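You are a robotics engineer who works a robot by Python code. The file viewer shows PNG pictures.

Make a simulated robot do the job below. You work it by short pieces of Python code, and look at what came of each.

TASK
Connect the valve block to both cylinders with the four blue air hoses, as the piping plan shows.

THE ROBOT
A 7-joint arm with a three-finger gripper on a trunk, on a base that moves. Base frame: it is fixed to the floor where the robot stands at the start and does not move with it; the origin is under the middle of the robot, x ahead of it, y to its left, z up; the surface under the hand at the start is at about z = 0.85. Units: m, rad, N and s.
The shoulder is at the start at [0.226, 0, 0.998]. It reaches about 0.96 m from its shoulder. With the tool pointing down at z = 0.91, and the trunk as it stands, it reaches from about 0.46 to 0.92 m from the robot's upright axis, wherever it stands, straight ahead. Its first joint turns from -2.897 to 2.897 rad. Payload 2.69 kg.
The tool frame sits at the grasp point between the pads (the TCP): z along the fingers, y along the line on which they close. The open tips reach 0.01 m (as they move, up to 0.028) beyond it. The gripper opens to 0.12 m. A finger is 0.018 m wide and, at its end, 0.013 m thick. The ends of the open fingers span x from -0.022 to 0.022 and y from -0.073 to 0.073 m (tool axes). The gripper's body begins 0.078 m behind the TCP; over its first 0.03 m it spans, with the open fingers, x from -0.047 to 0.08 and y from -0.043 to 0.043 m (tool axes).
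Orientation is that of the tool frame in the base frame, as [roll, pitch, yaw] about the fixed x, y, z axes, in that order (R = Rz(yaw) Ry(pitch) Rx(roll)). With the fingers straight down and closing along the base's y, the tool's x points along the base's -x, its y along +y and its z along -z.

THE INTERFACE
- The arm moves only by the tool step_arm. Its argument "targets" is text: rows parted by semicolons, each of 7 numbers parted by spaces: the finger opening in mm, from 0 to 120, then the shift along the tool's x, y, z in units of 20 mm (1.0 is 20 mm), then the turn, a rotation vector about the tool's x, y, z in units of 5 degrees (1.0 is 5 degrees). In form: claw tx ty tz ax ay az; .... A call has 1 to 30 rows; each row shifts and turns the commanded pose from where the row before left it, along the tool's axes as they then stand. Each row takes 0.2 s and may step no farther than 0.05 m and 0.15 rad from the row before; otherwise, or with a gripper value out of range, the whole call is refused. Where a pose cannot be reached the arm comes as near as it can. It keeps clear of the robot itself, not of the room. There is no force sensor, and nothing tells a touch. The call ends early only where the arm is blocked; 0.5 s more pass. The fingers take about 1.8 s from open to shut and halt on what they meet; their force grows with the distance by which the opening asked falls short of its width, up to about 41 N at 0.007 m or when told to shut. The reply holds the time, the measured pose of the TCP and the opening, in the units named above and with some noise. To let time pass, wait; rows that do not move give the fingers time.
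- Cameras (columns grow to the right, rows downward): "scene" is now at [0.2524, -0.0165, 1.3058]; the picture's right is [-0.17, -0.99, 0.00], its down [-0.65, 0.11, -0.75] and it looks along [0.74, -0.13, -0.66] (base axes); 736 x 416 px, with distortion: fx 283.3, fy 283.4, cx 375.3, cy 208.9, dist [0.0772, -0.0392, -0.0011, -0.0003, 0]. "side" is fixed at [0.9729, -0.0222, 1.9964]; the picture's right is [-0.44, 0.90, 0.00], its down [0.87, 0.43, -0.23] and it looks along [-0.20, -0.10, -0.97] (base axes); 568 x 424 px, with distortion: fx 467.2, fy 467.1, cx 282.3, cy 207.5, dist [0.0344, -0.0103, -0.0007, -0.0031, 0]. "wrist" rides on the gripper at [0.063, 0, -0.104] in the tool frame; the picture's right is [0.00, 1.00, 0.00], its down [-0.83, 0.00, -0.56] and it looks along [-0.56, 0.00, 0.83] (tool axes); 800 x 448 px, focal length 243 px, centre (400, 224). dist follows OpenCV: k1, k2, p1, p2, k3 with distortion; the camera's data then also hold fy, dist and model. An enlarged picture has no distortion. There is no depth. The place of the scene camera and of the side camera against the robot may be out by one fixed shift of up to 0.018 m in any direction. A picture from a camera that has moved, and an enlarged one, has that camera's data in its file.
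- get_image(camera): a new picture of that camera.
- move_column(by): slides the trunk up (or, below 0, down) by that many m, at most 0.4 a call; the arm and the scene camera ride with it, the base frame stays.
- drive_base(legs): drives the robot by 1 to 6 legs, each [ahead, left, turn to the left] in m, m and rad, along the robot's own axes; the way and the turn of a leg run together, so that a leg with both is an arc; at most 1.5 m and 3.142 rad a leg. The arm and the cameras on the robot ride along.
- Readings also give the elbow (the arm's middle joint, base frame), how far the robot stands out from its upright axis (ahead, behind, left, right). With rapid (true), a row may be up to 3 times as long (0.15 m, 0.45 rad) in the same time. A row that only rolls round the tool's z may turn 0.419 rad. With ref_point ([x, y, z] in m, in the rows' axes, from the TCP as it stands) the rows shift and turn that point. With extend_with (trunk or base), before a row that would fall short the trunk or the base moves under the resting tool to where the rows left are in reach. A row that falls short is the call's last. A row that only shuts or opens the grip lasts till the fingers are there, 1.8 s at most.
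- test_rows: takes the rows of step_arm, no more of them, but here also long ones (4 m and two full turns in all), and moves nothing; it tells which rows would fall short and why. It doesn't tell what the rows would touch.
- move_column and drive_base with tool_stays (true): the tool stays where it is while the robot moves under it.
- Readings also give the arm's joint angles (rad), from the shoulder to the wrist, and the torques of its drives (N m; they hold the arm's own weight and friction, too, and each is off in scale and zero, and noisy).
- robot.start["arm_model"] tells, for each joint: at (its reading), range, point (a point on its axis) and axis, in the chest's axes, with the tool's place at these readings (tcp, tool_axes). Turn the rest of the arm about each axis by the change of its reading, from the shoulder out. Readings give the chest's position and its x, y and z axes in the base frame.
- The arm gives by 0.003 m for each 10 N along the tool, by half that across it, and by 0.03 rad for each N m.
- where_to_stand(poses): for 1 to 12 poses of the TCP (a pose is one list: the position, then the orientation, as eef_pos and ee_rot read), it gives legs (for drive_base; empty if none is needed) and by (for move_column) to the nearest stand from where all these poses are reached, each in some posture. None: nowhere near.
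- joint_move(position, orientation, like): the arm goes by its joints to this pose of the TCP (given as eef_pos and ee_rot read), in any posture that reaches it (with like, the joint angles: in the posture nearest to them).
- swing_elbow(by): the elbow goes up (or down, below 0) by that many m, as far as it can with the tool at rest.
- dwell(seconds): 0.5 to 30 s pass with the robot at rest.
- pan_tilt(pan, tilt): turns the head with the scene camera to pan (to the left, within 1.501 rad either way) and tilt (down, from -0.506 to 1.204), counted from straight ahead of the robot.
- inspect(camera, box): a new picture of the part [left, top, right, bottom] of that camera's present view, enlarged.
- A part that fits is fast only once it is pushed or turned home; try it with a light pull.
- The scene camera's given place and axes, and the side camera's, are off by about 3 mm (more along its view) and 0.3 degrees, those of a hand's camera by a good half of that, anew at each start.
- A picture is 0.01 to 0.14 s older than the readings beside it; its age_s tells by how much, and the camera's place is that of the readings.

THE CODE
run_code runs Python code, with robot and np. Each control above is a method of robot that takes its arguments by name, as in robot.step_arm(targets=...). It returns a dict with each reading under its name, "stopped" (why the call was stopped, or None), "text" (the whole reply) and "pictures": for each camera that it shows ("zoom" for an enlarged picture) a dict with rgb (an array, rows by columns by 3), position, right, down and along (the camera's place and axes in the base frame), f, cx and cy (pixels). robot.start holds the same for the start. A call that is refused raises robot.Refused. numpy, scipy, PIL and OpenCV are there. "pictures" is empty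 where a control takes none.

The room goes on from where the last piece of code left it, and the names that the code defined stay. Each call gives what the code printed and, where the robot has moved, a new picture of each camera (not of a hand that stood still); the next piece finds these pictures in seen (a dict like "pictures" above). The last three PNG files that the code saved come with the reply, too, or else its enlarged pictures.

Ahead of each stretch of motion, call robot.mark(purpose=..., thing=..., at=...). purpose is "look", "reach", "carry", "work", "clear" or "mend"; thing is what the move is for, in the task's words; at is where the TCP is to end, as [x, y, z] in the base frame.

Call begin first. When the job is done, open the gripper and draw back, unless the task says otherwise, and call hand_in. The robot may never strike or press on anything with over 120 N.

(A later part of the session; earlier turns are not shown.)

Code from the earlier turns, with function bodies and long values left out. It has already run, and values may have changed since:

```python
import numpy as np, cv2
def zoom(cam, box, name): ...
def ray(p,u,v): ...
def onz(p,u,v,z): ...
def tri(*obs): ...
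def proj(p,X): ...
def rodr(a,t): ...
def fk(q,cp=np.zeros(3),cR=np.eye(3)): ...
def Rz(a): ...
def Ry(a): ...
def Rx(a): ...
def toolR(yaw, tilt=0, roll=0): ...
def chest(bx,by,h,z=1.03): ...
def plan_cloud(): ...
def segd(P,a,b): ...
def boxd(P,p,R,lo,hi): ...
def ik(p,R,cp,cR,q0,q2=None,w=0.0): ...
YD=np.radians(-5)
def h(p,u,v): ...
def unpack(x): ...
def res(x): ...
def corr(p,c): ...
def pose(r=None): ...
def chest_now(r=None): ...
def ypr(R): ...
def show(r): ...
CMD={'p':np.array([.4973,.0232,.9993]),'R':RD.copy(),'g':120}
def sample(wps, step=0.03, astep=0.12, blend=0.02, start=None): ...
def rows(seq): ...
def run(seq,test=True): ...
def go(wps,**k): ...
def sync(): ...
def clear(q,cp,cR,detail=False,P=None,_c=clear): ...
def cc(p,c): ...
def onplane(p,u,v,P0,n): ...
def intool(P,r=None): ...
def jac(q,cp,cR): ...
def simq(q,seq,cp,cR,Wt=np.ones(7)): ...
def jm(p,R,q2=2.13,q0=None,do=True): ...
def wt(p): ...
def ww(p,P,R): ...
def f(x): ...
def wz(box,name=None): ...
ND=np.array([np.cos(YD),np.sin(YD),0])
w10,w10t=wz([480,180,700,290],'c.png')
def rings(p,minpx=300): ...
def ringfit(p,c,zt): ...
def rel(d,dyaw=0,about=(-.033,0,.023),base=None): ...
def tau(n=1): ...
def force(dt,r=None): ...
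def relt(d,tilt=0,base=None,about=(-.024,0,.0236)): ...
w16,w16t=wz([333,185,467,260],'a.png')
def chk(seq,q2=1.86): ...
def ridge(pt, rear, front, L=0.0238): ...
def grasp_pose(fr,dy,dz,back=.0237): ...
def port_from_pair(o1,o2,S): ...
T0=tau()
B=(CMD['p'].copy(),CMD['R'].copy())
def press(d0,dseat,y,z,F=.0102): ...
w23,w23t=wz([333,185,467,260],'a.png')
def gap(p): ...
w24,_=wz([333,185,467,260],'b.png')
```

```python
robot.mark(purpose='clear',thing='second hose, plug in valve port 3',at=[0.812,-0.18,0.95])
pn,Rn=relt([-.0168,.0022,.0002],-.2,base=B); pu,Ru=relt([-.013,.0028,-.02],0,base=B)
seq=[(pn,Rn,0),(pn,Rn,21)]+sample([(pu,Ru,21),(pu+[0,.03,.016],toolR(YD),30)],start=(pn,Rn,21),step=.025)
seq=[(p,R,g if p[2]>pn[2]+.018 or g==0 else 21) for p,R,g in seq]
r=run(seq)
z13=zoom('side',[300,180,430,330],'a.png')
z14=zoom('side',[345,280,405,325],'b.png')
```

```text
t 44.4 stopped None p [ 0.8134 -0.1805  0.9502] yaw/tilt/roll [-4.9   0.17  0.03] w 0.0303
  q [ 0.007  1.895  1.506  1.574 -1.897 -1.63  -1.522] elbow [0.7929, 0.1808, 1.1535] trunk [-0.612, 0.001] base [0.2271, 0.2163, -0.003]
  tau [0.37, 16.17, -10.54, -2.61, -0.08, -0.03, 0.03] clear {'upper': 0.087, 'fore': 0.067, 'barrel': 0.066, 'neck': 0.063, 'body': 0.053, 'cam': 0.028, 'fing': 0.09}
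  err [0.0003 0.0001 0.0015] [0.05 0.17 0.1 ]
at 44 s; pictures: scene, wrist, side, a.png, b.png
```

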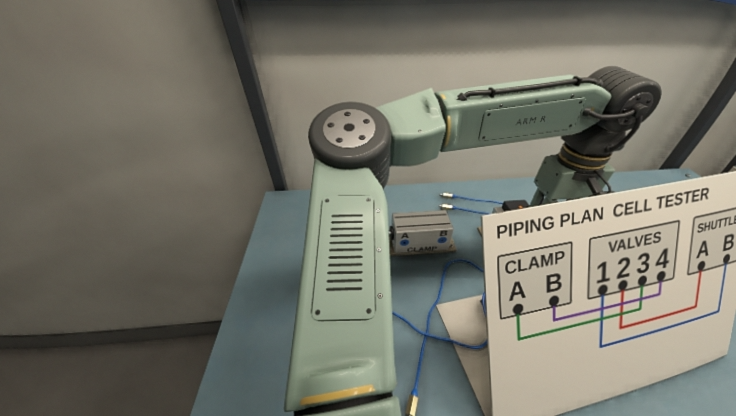

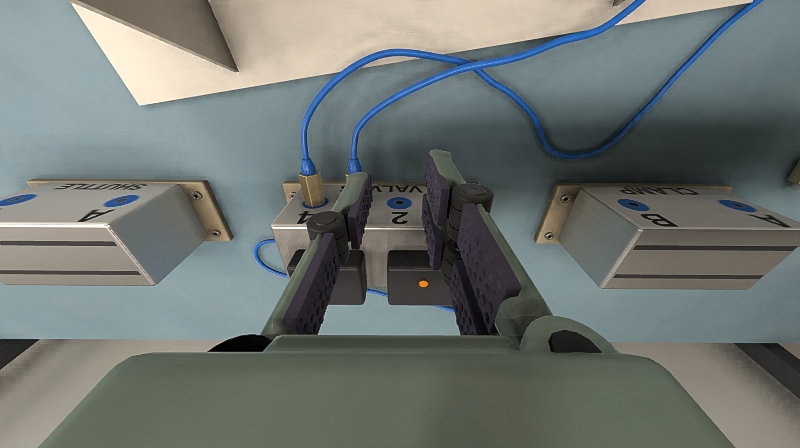

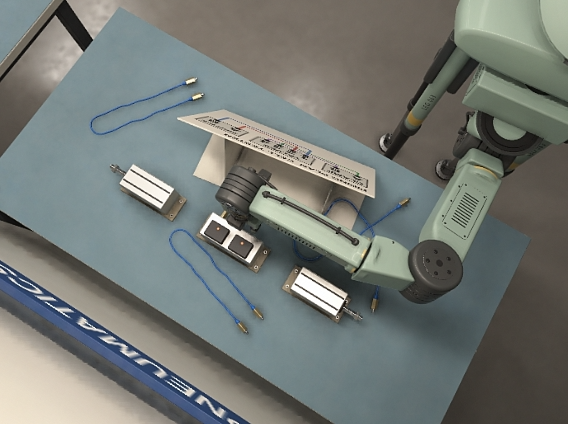

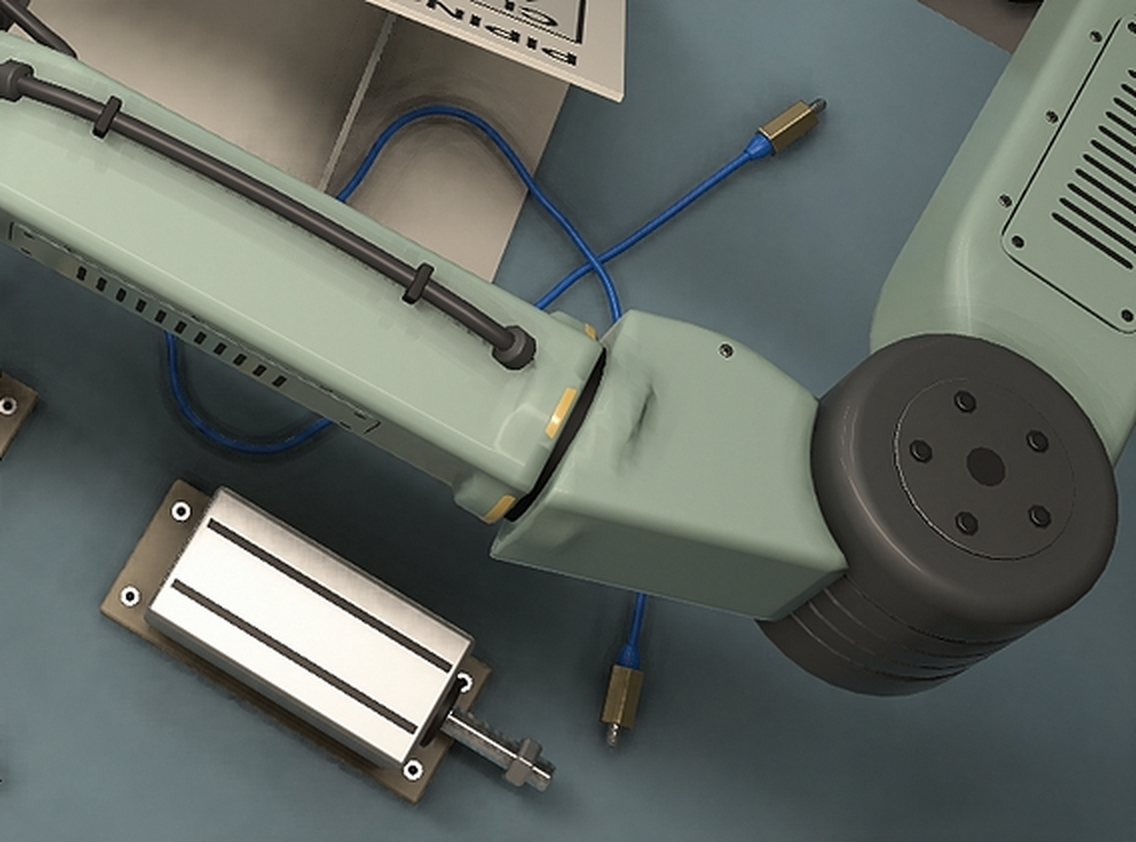

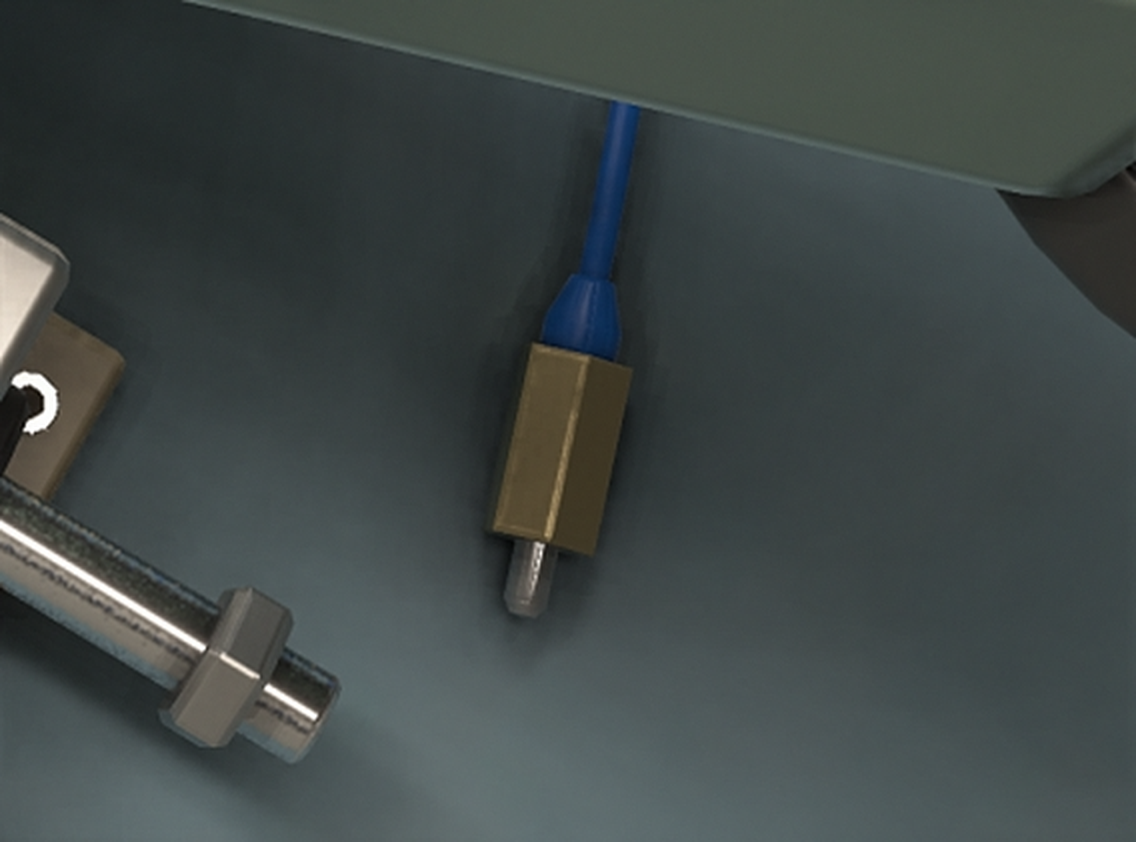

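```python
def plug_side(z,tip,cone,c='s'):
    zs=cc(z,c); a=onz(*h(zs,*tip),.857); b=onz(*h(zs,*cone),.857); d=(a-b)/np.linalg.norm(a-b)
    yaw=np.arctan2(d[1],d[0]); T=(a+b)/2-d*(.0337-.022); print('len',np.linalg.norm(a-b),'tcp',T,'yaw',np.degrees(yaw)); return T,yaw
T,yw=plug_side(z14,(524,616),(597,278))
robot.mark(purpose='reach',thing='second blue air hose, other plug',at=[float(T[0]),float(T[1]),0.879])
seq=sample([([0.818,-0.08,0.95],toolR(YD),30),([0.828,0.08,0.948],toolR(np.radians(5)),30),([T[0],T[1],0.912],toolR(yw),30)],step=.04)
if chk(seq,1.75)>.015:
    r=run(seq)
    w25,w25t=wz([310,120,490,220],'a.png')
```

```text
len 0.04341574345819584 tcp [0.8396 0.1638 0.857 ] yaw 11.454754605199268
min clear {'upper': 0.1, 'fore': 0.067, 'barrel': 0.065, 'neck': 0.064, 'body': 0.054, 'cam': 0.029, 'fing': 0.084} end q [-0.97  1.75  1.35  2.15 -1.84 -1.65 -1.42] 0.0
t 46.8 stopped None p [0.8422 0.1649 0.9143] yaw/tilt/roll [11.32 -0.11 -0.03] w 0.0303
  q [-0.97   1.794  1.365  2.136 -1.869 -1.62  -1.4  ] elbow [0.6829, 0.487, 1.123] trunk [-0.612, 0.001] base [0.2271, 0.2163, -0.003]
  tau [0.29, 12.96, -9.78, -2.16, 0.09, -0.02, -0.09] clear {'upper': 0.188, 'fore': 0.144, 'barrel': 0.129, 'neck': 0.149, 'body': 0.138, 'cam': 0.123, 'fing': 0.188}
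  err [0.0026 0.0011 0.0023] [-0.01 -0.12 -0.13]
at 47 s; pictures: scene, wrist, side, a.png
```

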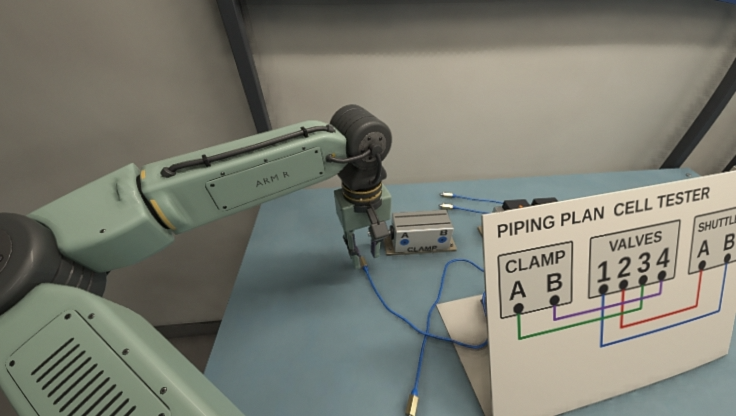

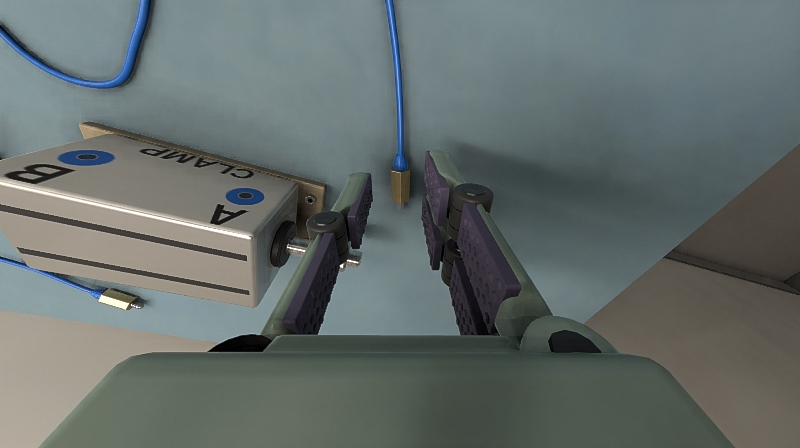

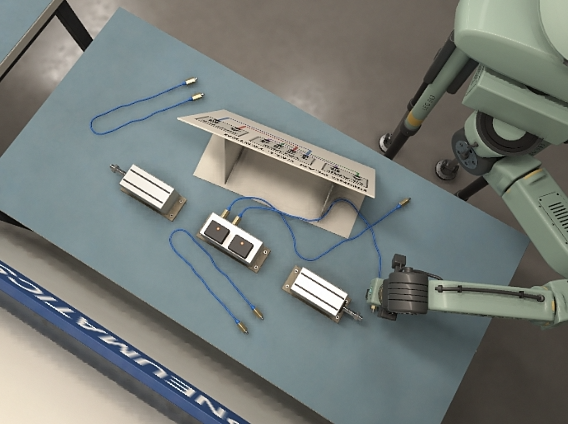

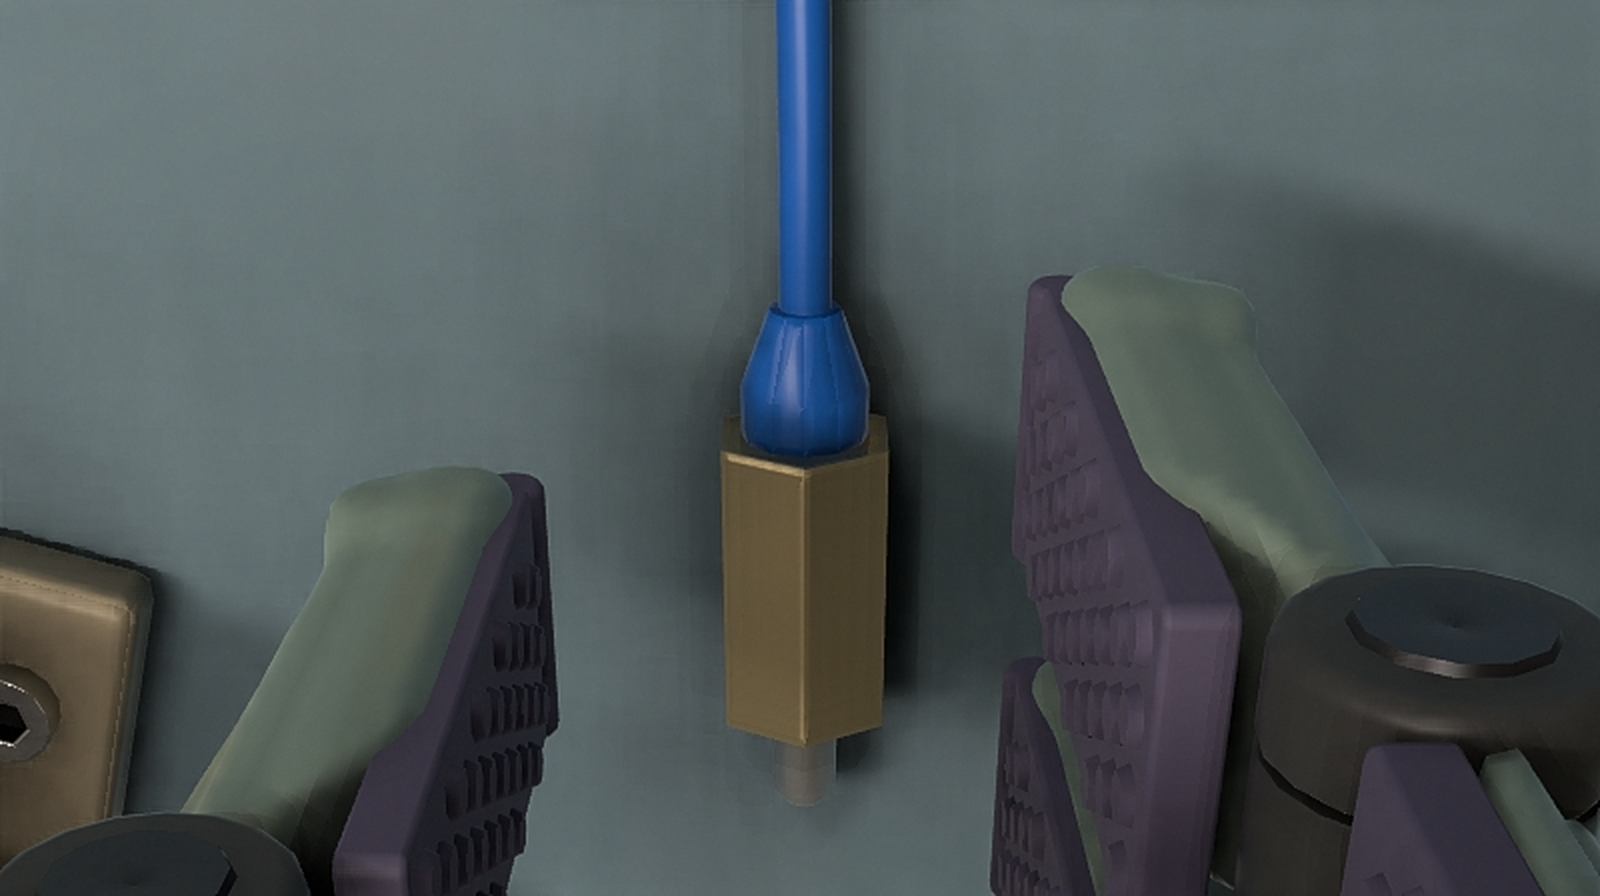

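```python
w26,w26t=wz([50,120,290,240]); rr=rings(w26t); print(rr)
for zt in (.024,.026,.028):
    a=onz(w26t,*rr[0][:2],zt); b=onz(w26t,*rr[1][:2],zt); print(zt,np.linalg.norm(a-b),CMD['p']+CMD['R']@a,CMD['p']+CMD['R']@b)
print(tri((w26,*rr[1][:2]),h(w10,1163,344)),tri((w26,*rr[0][:2]),h(w10,419,338)))
fr,re,dy=ridge(w25t,(805,468),(805,746)); print(fr,re,dy)
pg,Rg=grasp_pose(fr,dy,.0348); print(pg,ypr(Rg))
r=run(sample([(pg,Rg,28)],step=.02)+[(pg,Rg,0)])
w27,w27t=wz([333,185,467,260],'a.png')
```

```text
[(np.float64(123.39), np.float64(146.68), 1321, 6267), (np.float64(651.05), np.float64(275.89), 977, 4793)]
0.024 0.07983706648702854 [ 0.8536 -0.0026  0.888 ] [0.8607 0.077  0.888 ]
0.026 0.08108664700654705 [ 0.8547 -0.005   0.886 ] [0.862  0.0758 0.886 ]
0.028 0.08233622752606556 [ 0.8559 -0.0074  0.884 ] [0.8633 0.0746 0.884 ]
(array([0.8621, 0.0763, 0.8874]), [0.0008, 0.0008]) (array([ 0.8549, -0.0041,  0.8872]), [0.0007, 0.0007])
[-0.023   0.0018  0.0506] [0.0008 0.0017 0.0506] 0.25544086821509576
[0.8386 0.1654 0.8772] [11.7102  0.      0.    ]
t 48.7 stopped None p [0.841  0.1648 0.881 ] yaw/tilt/roll [11.89  0.06 -0.03] w 0.0151
  q [-0.976  1.749  1.433  2.169 -1.796 -1.583 -1.421] elbow [0.68, 0.4918, 1.1013] trunk [-0.612, 0.001] base [0.2271, 0.2163, -0.003]
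  tau [-0.2, 12.69, -10.62, -1.45, 0.03, 0.09, -0.04] clear {'upper': 0.188, 'fore': 0.141, 'barrel': 0.126, 'neck': 0.149, 'body': 0.154, 'cam': 0.137, 'fing': 0.187}
  err [ 0.0024 -0.0006  0.0038] [-0.04  0.05  0.18]
at 49 s; pictures: scene, wrist, side, a.png
```

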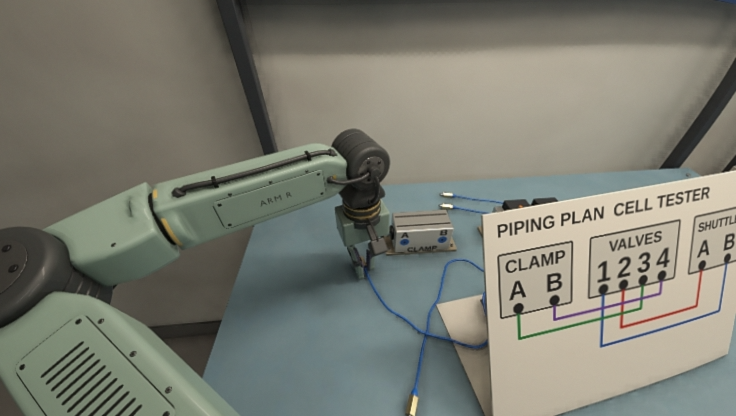

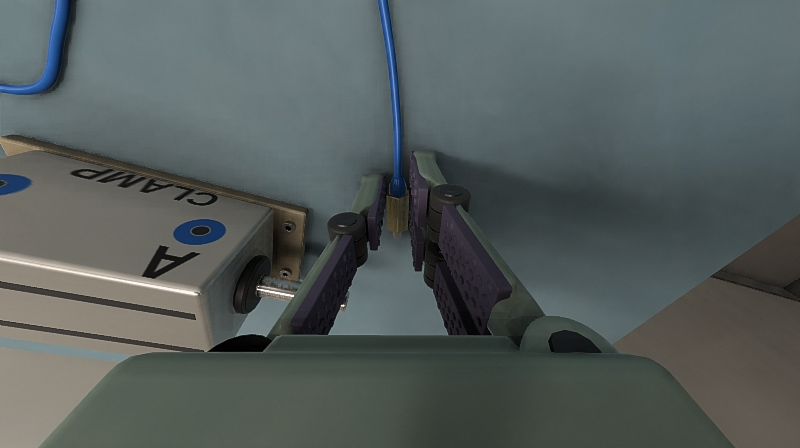

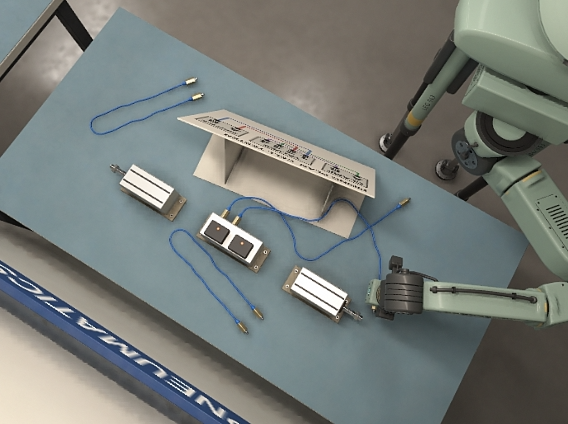

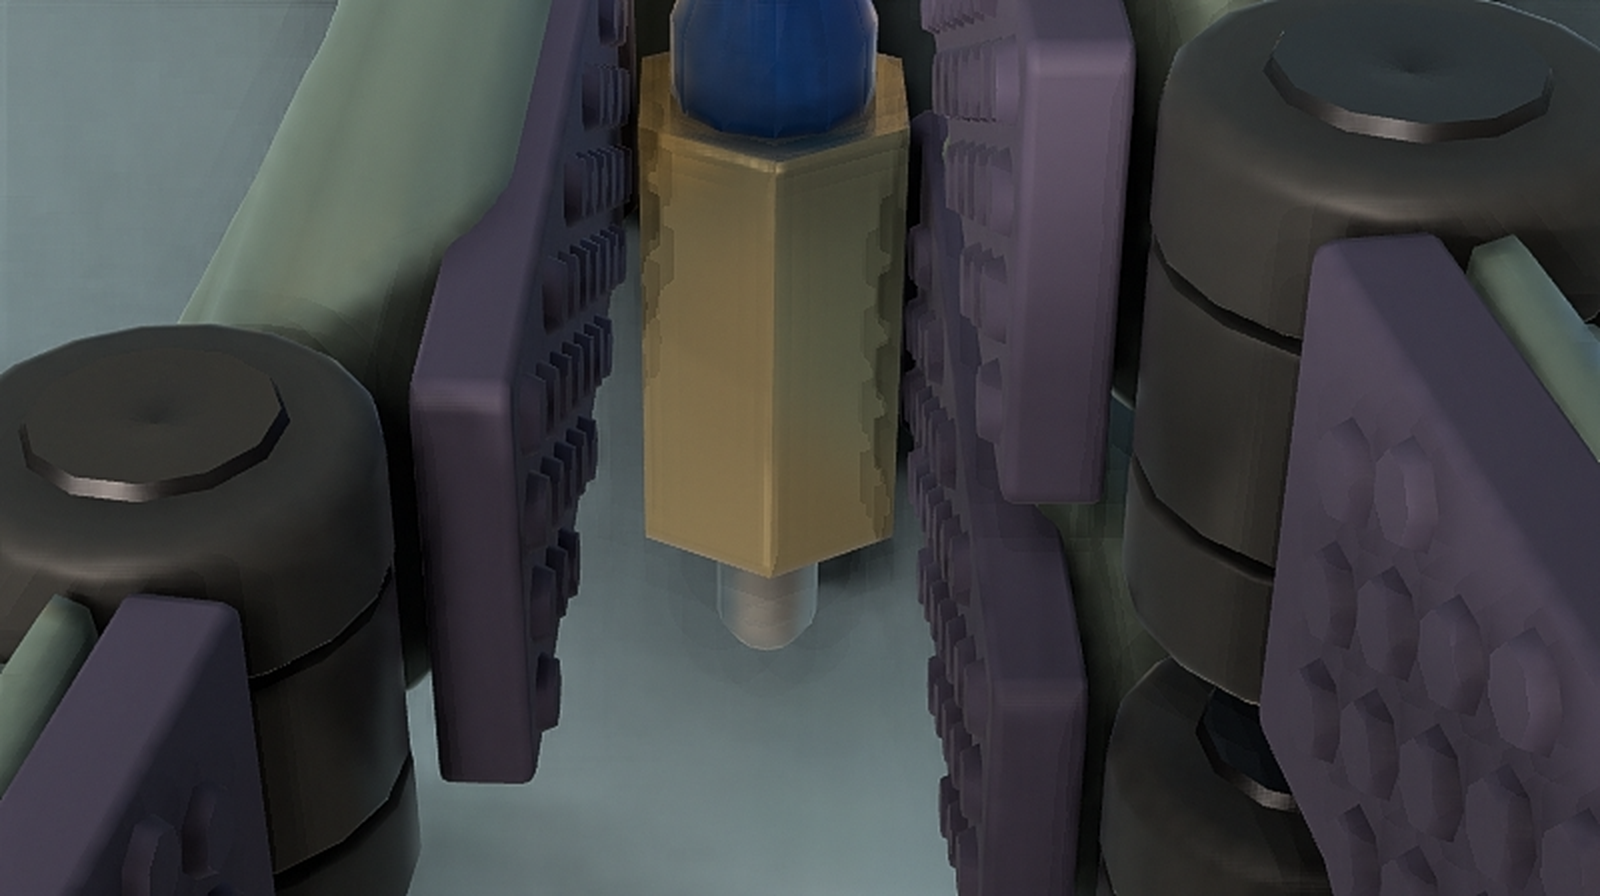

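```python
fr,re,dy=ridge(w27t,(775,162),(770,577)); print(fr,re,dy)
robot.mark(purpose='carry',thing='second hose, plug to CLAMP port A',at=[0.838,0.079,0.911])
PA=np.array([.8612,.0767,.8877]); RA=toolR(np.radians(-4.5))
pre=PA-ND*(.0348+.005)+[0,0,.0238]
seq=sample([(CMD['p']+[-.012,-.006,.025],toolR(np.radians(9)),0),(pre-ND*.006+[0,.025,.002],RA,0),(pre-ND*.004,RA,0)],step=.03)+[(pre,RA,0)]
r=run(seq)
w28,w28t=wz([333,185,467,260],'a.png')
w29,w29t=wz([230,200,450,300],'b.png'); print(rings(w29t),rings(w28t))
c7=zoom('scene',[370,205,470,262],'c.png')
```

```text
[-0.0248 -0.0001  0.0163] [-0.001   0.0002  0.0163] -0.7045602053660591
t 50.2 stopped None p [0.8223 0.0803 0.9134] yaw/tilt/roll [-4.5  -0.06 -0.21] w 0.0151
  q [-0.754  1.798  1.375  2.135 -1.866 -1.607 -1.335] elbow [0.7333, 0.4306, 1.1229] trunk [-0.612, 0.001] base [0.2271, 0.2163, -0.003]
  tau [-0.33, 12.22, -10.31, -1.95, 0.07, 0.16, -0.03] clear {'upper': 0.189, 'fore': 0.088, 'barrel': 0.072, 'neck': 0.091, 'body': 0.091, 'cam': 0.071, 'fing': 0.107}
  err [0.0007 0.0001 0.0019] [-0.21 -0.04 -0.  ]
[(np.float64(166.98), np.float64(209.22), 936, 4506), (np.float64(603.73), np.float64(215.25), 922, 4586)] [(np.float64(376.6), np.float64(374.08), 2491, 12539), (np.float64(383.49), np.float64(53.51), 275, 4892)]
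at 50 s; pictures: scene, wrist, side, a.png, b.png, c.png
```

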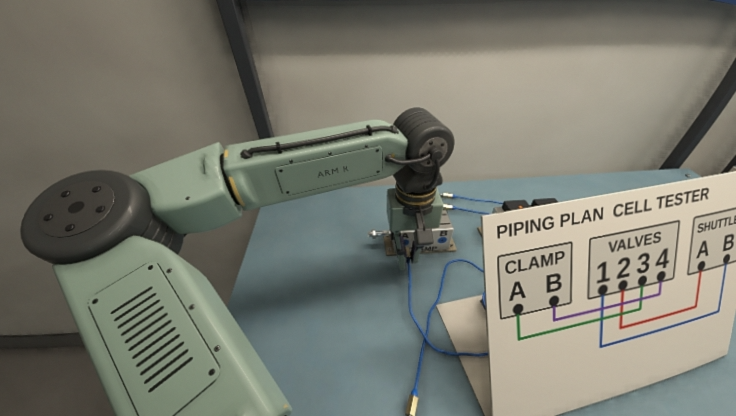

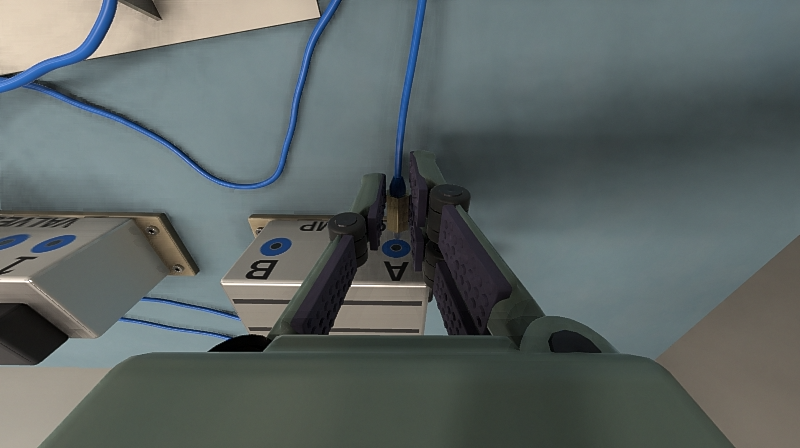

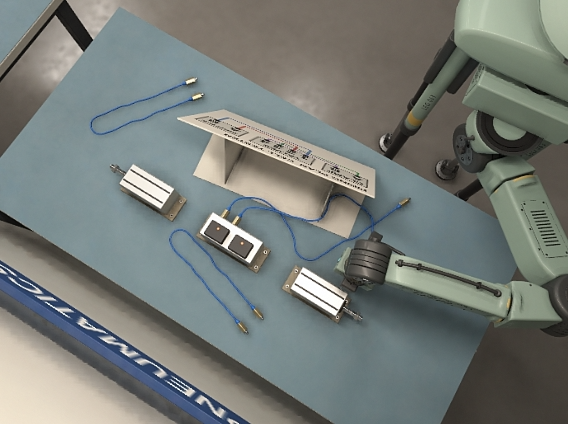

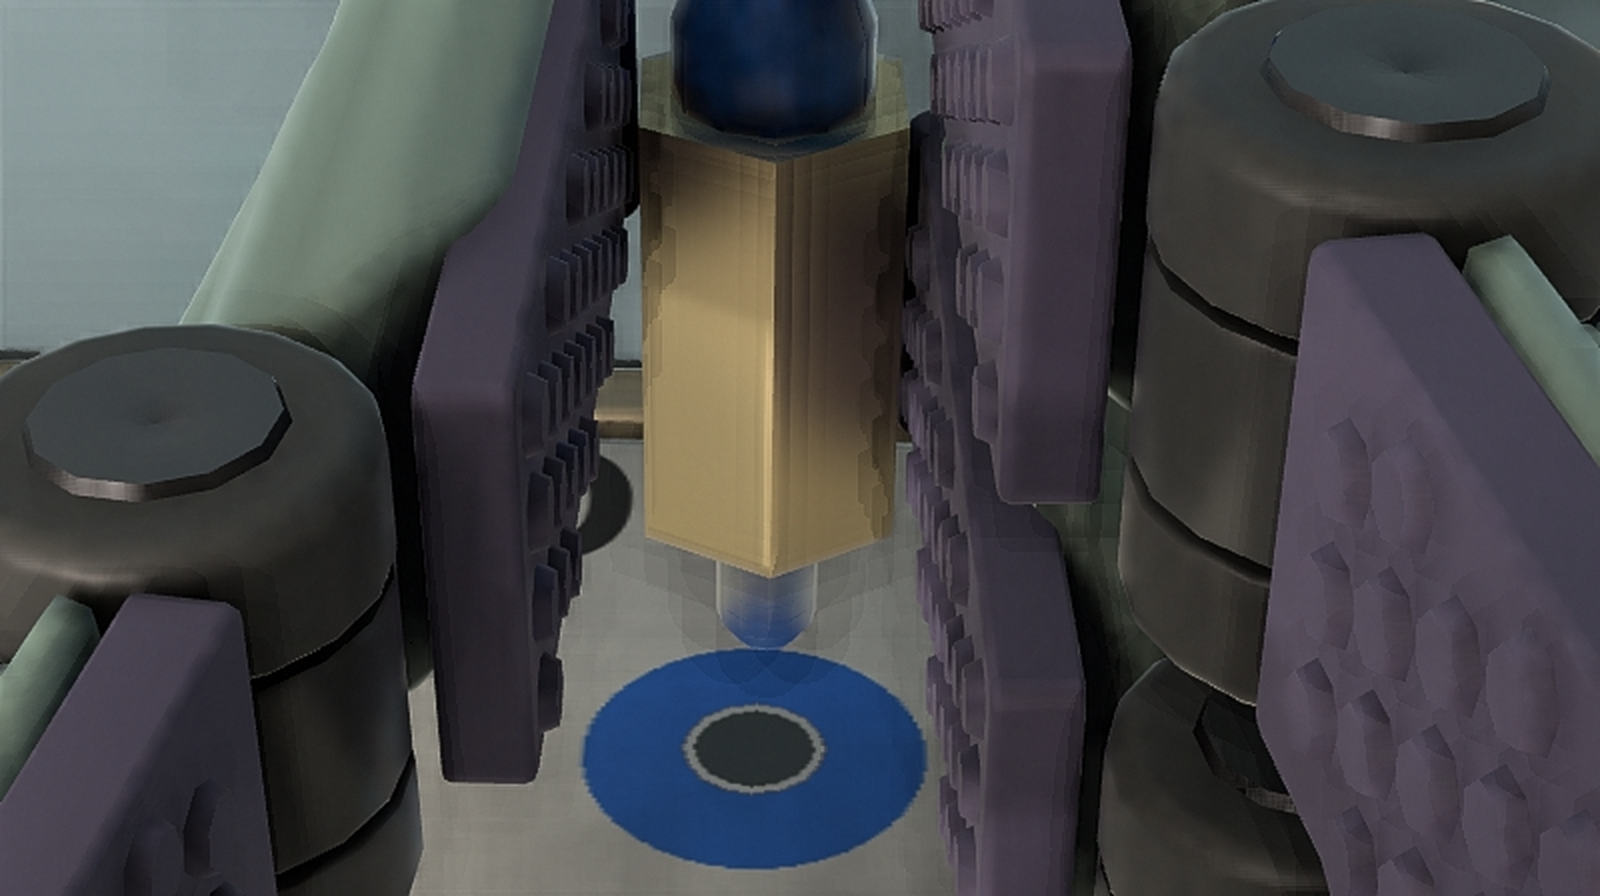

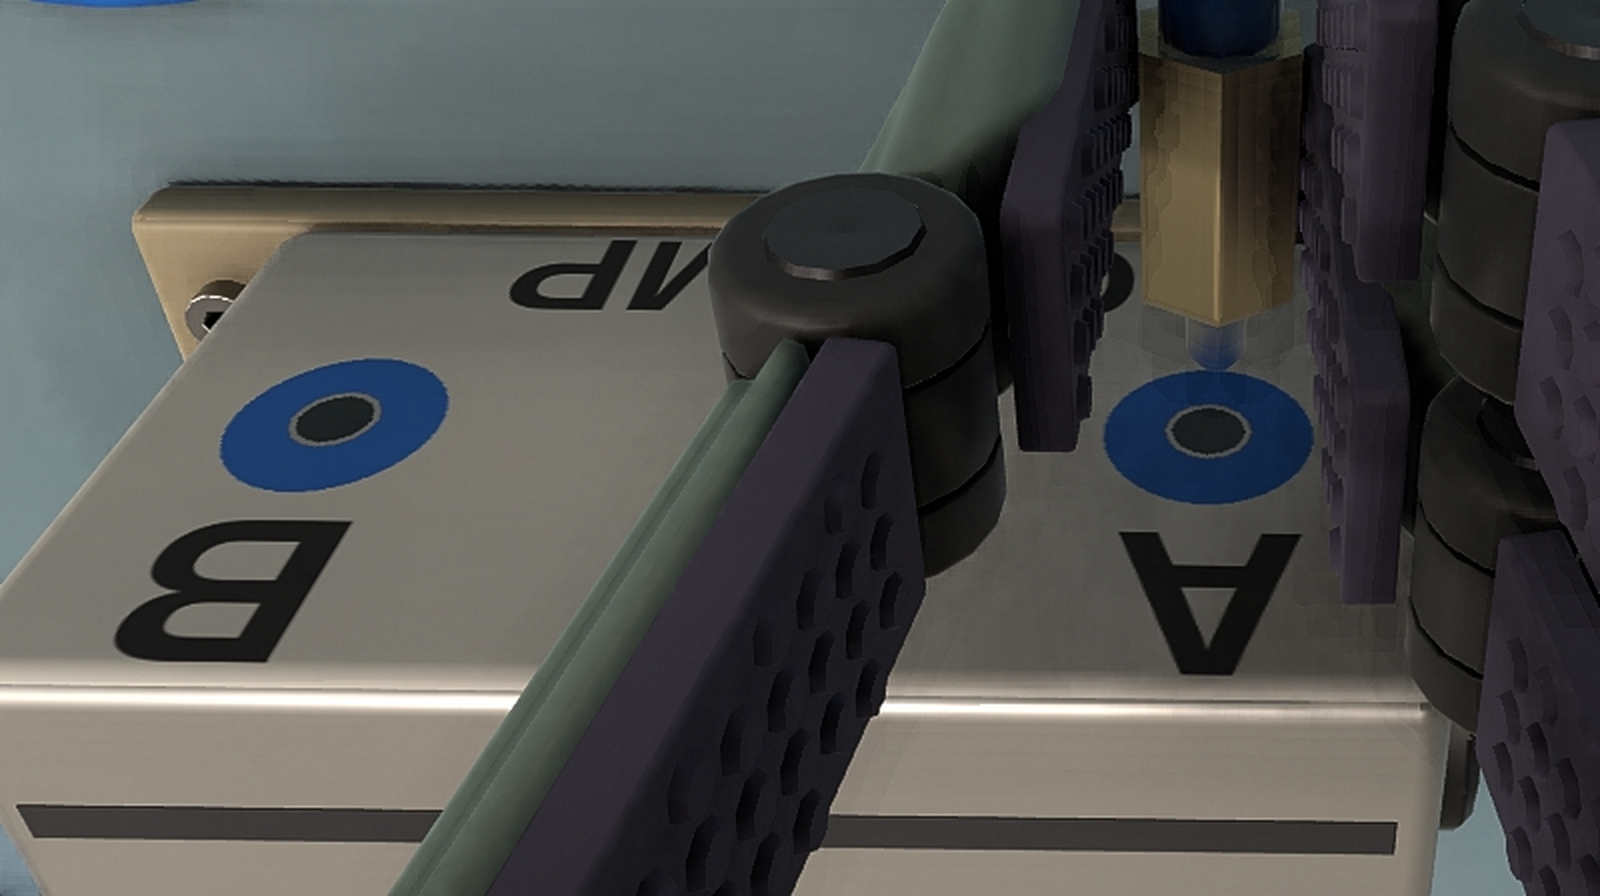

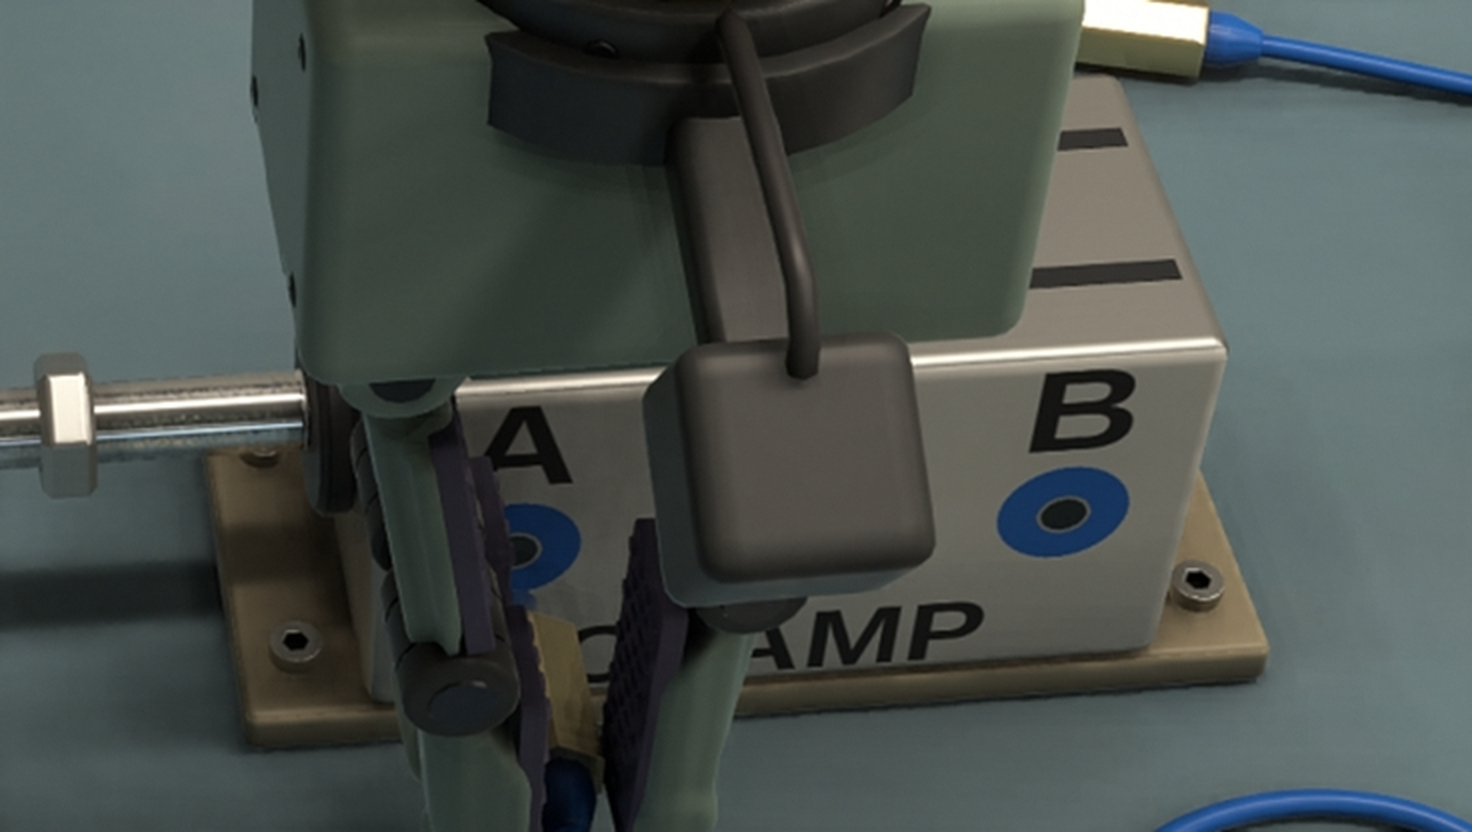

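```python
rr=rings(w29t); b,a=port_from_pair((w29t,*rr[0][:2]),(w29t,*rr[1][:2]),.080); print(a,b)
T0=tau(); B=(CMD['p'].copy(),CMD['R'].copy())
robot.mark(purpose='work',thing='second hose, push plug into CLAMP port A',at=[0.838,0.079,0.911])
oy=a[1]+.0003; oz=a[2]-.024; g0=-a[0]-.0352; print(oy,oz,g0)
r=run([(*rel([-.002,oy,oz],base=B),0),(*rel([-g0+.0005,oy,oz],base=B),0),(*rel([-g0-.0028,oy,oz],base=B),0)])
print('force',force(tau()-T0))
w30,w30t=wz([333,185,467,260],'a.png'); print(gap(w30))
```

```text
[-0.0412 -0.0011  0.0227] [-0.0401 -0.0811  0.0227]
-0.0008227920396268607 -0.001305091294015466 0.006038041842239487
t 51.3 stopped None p [0.8307 0.0806 0.9151] yaw/tilt/roll [-4.62  0.   -0.26] w 0.0151
  q [-0.745  1.796  1.379  2.108 -1.862 -1.613 -1.316] elbow [0.7328, 0.4286, 1.122] trunk [-0.612, 0.001] base [0.2271, 0.2163, -0.003]
  tau [-0.06, 13.39, -10.19, -3.34, 0.65, -0.08, -0.11] clear {'upper': 0.189, 'fore': 0.096, 'barrel': 0.08, 'neck': 0.099, 'body': 0.098, 'cam': 0.077, 'fing': 0.112}
  err [0.0004 0.0019 0.0023] [-0.26  0.02 -0.12]
force [-2.   1.2 -0.9]
(np.int64(584), np.int64(742), np.int64(158))
at 51 s; pictures: scene, wrist, side, a.png
```

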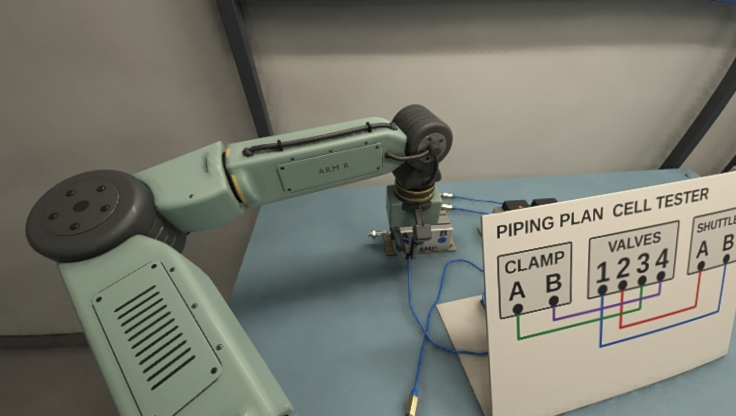

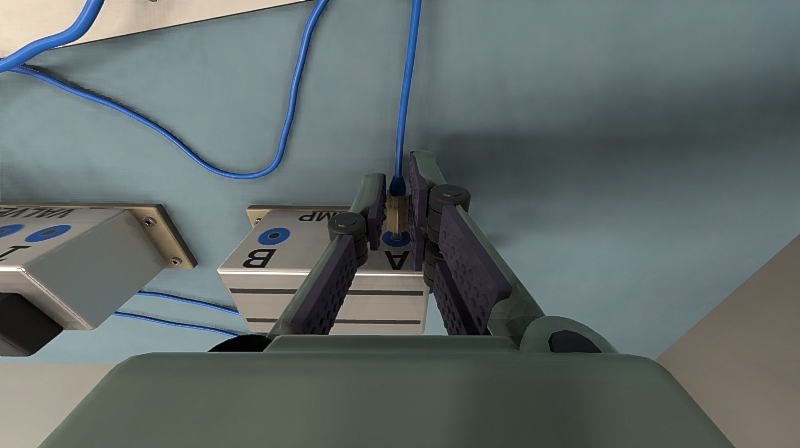

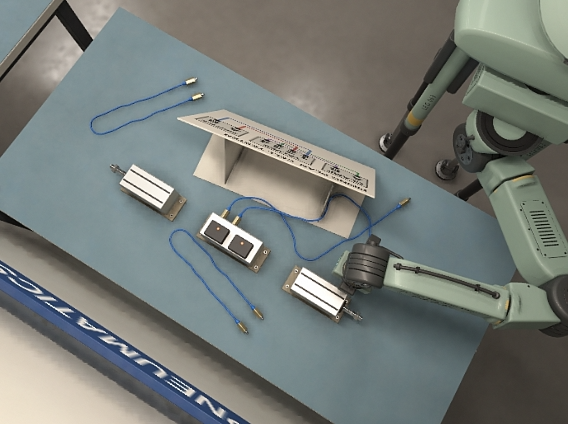

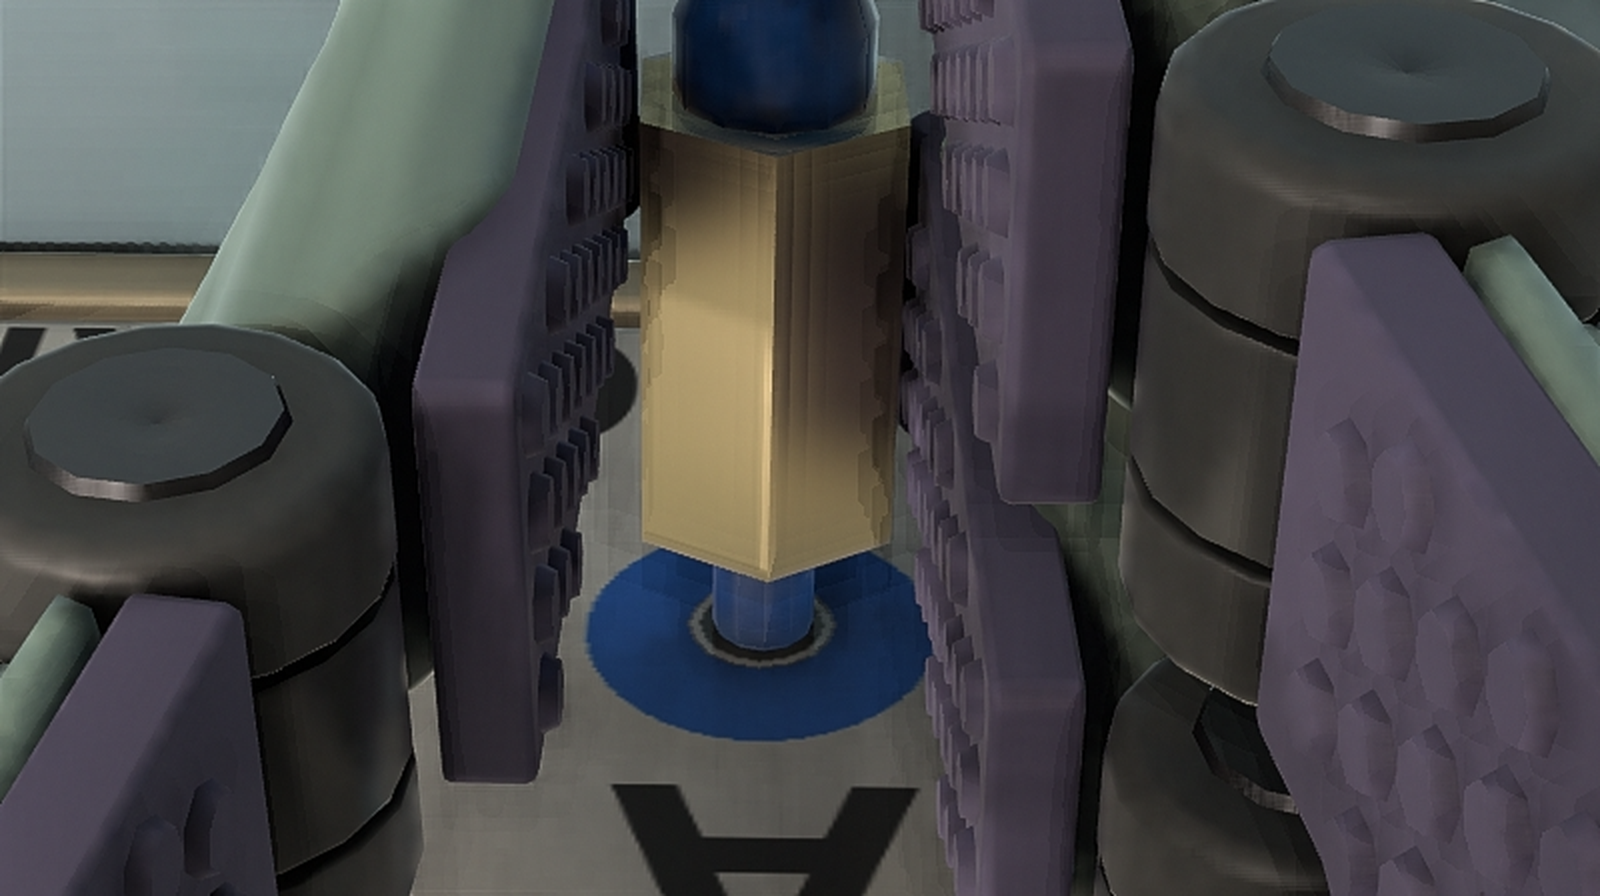

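```python
r=press(.0088,.0162,oy,oz-.0002)
print('force',force(tau()-T0))
w30,w30t=wz([333,185,467,260],'a.png'); print(gap(w30))
```

```text
t 52.6 stopped None p [0.8391 0.0794 0.9151] yaw/tilt/roll [-4.62  0.4   0.03] w 0.0151
  q [-0.728  1.792  1.389  2.07  -1.861 -1.623 -1.295] elbow [0.7376, 0.426, 1.1231] trunk [-0.612, 0.001] base [0.2269, 0.2164, -0.003]
  tau [-1.61, 15.22, -12.4, -9.23, 5.33, 1.9, 0.0] clear {'upper': 0.19, 'fore': 0.102, 'barrel': 0.086, 'neck': 0.106, 'body': 0.105, 'cam': 0.083, 'fing': 0.115}
  err [-0.0083  0.0013  0.0026] [ 0.15  1.49 -0.12]
force [-21.3  -1.1  -1.6]
(np.int64(574), np.int64(602), np.int64(28))
at 53 s; pictures: scene, wrist, side, a.png
```

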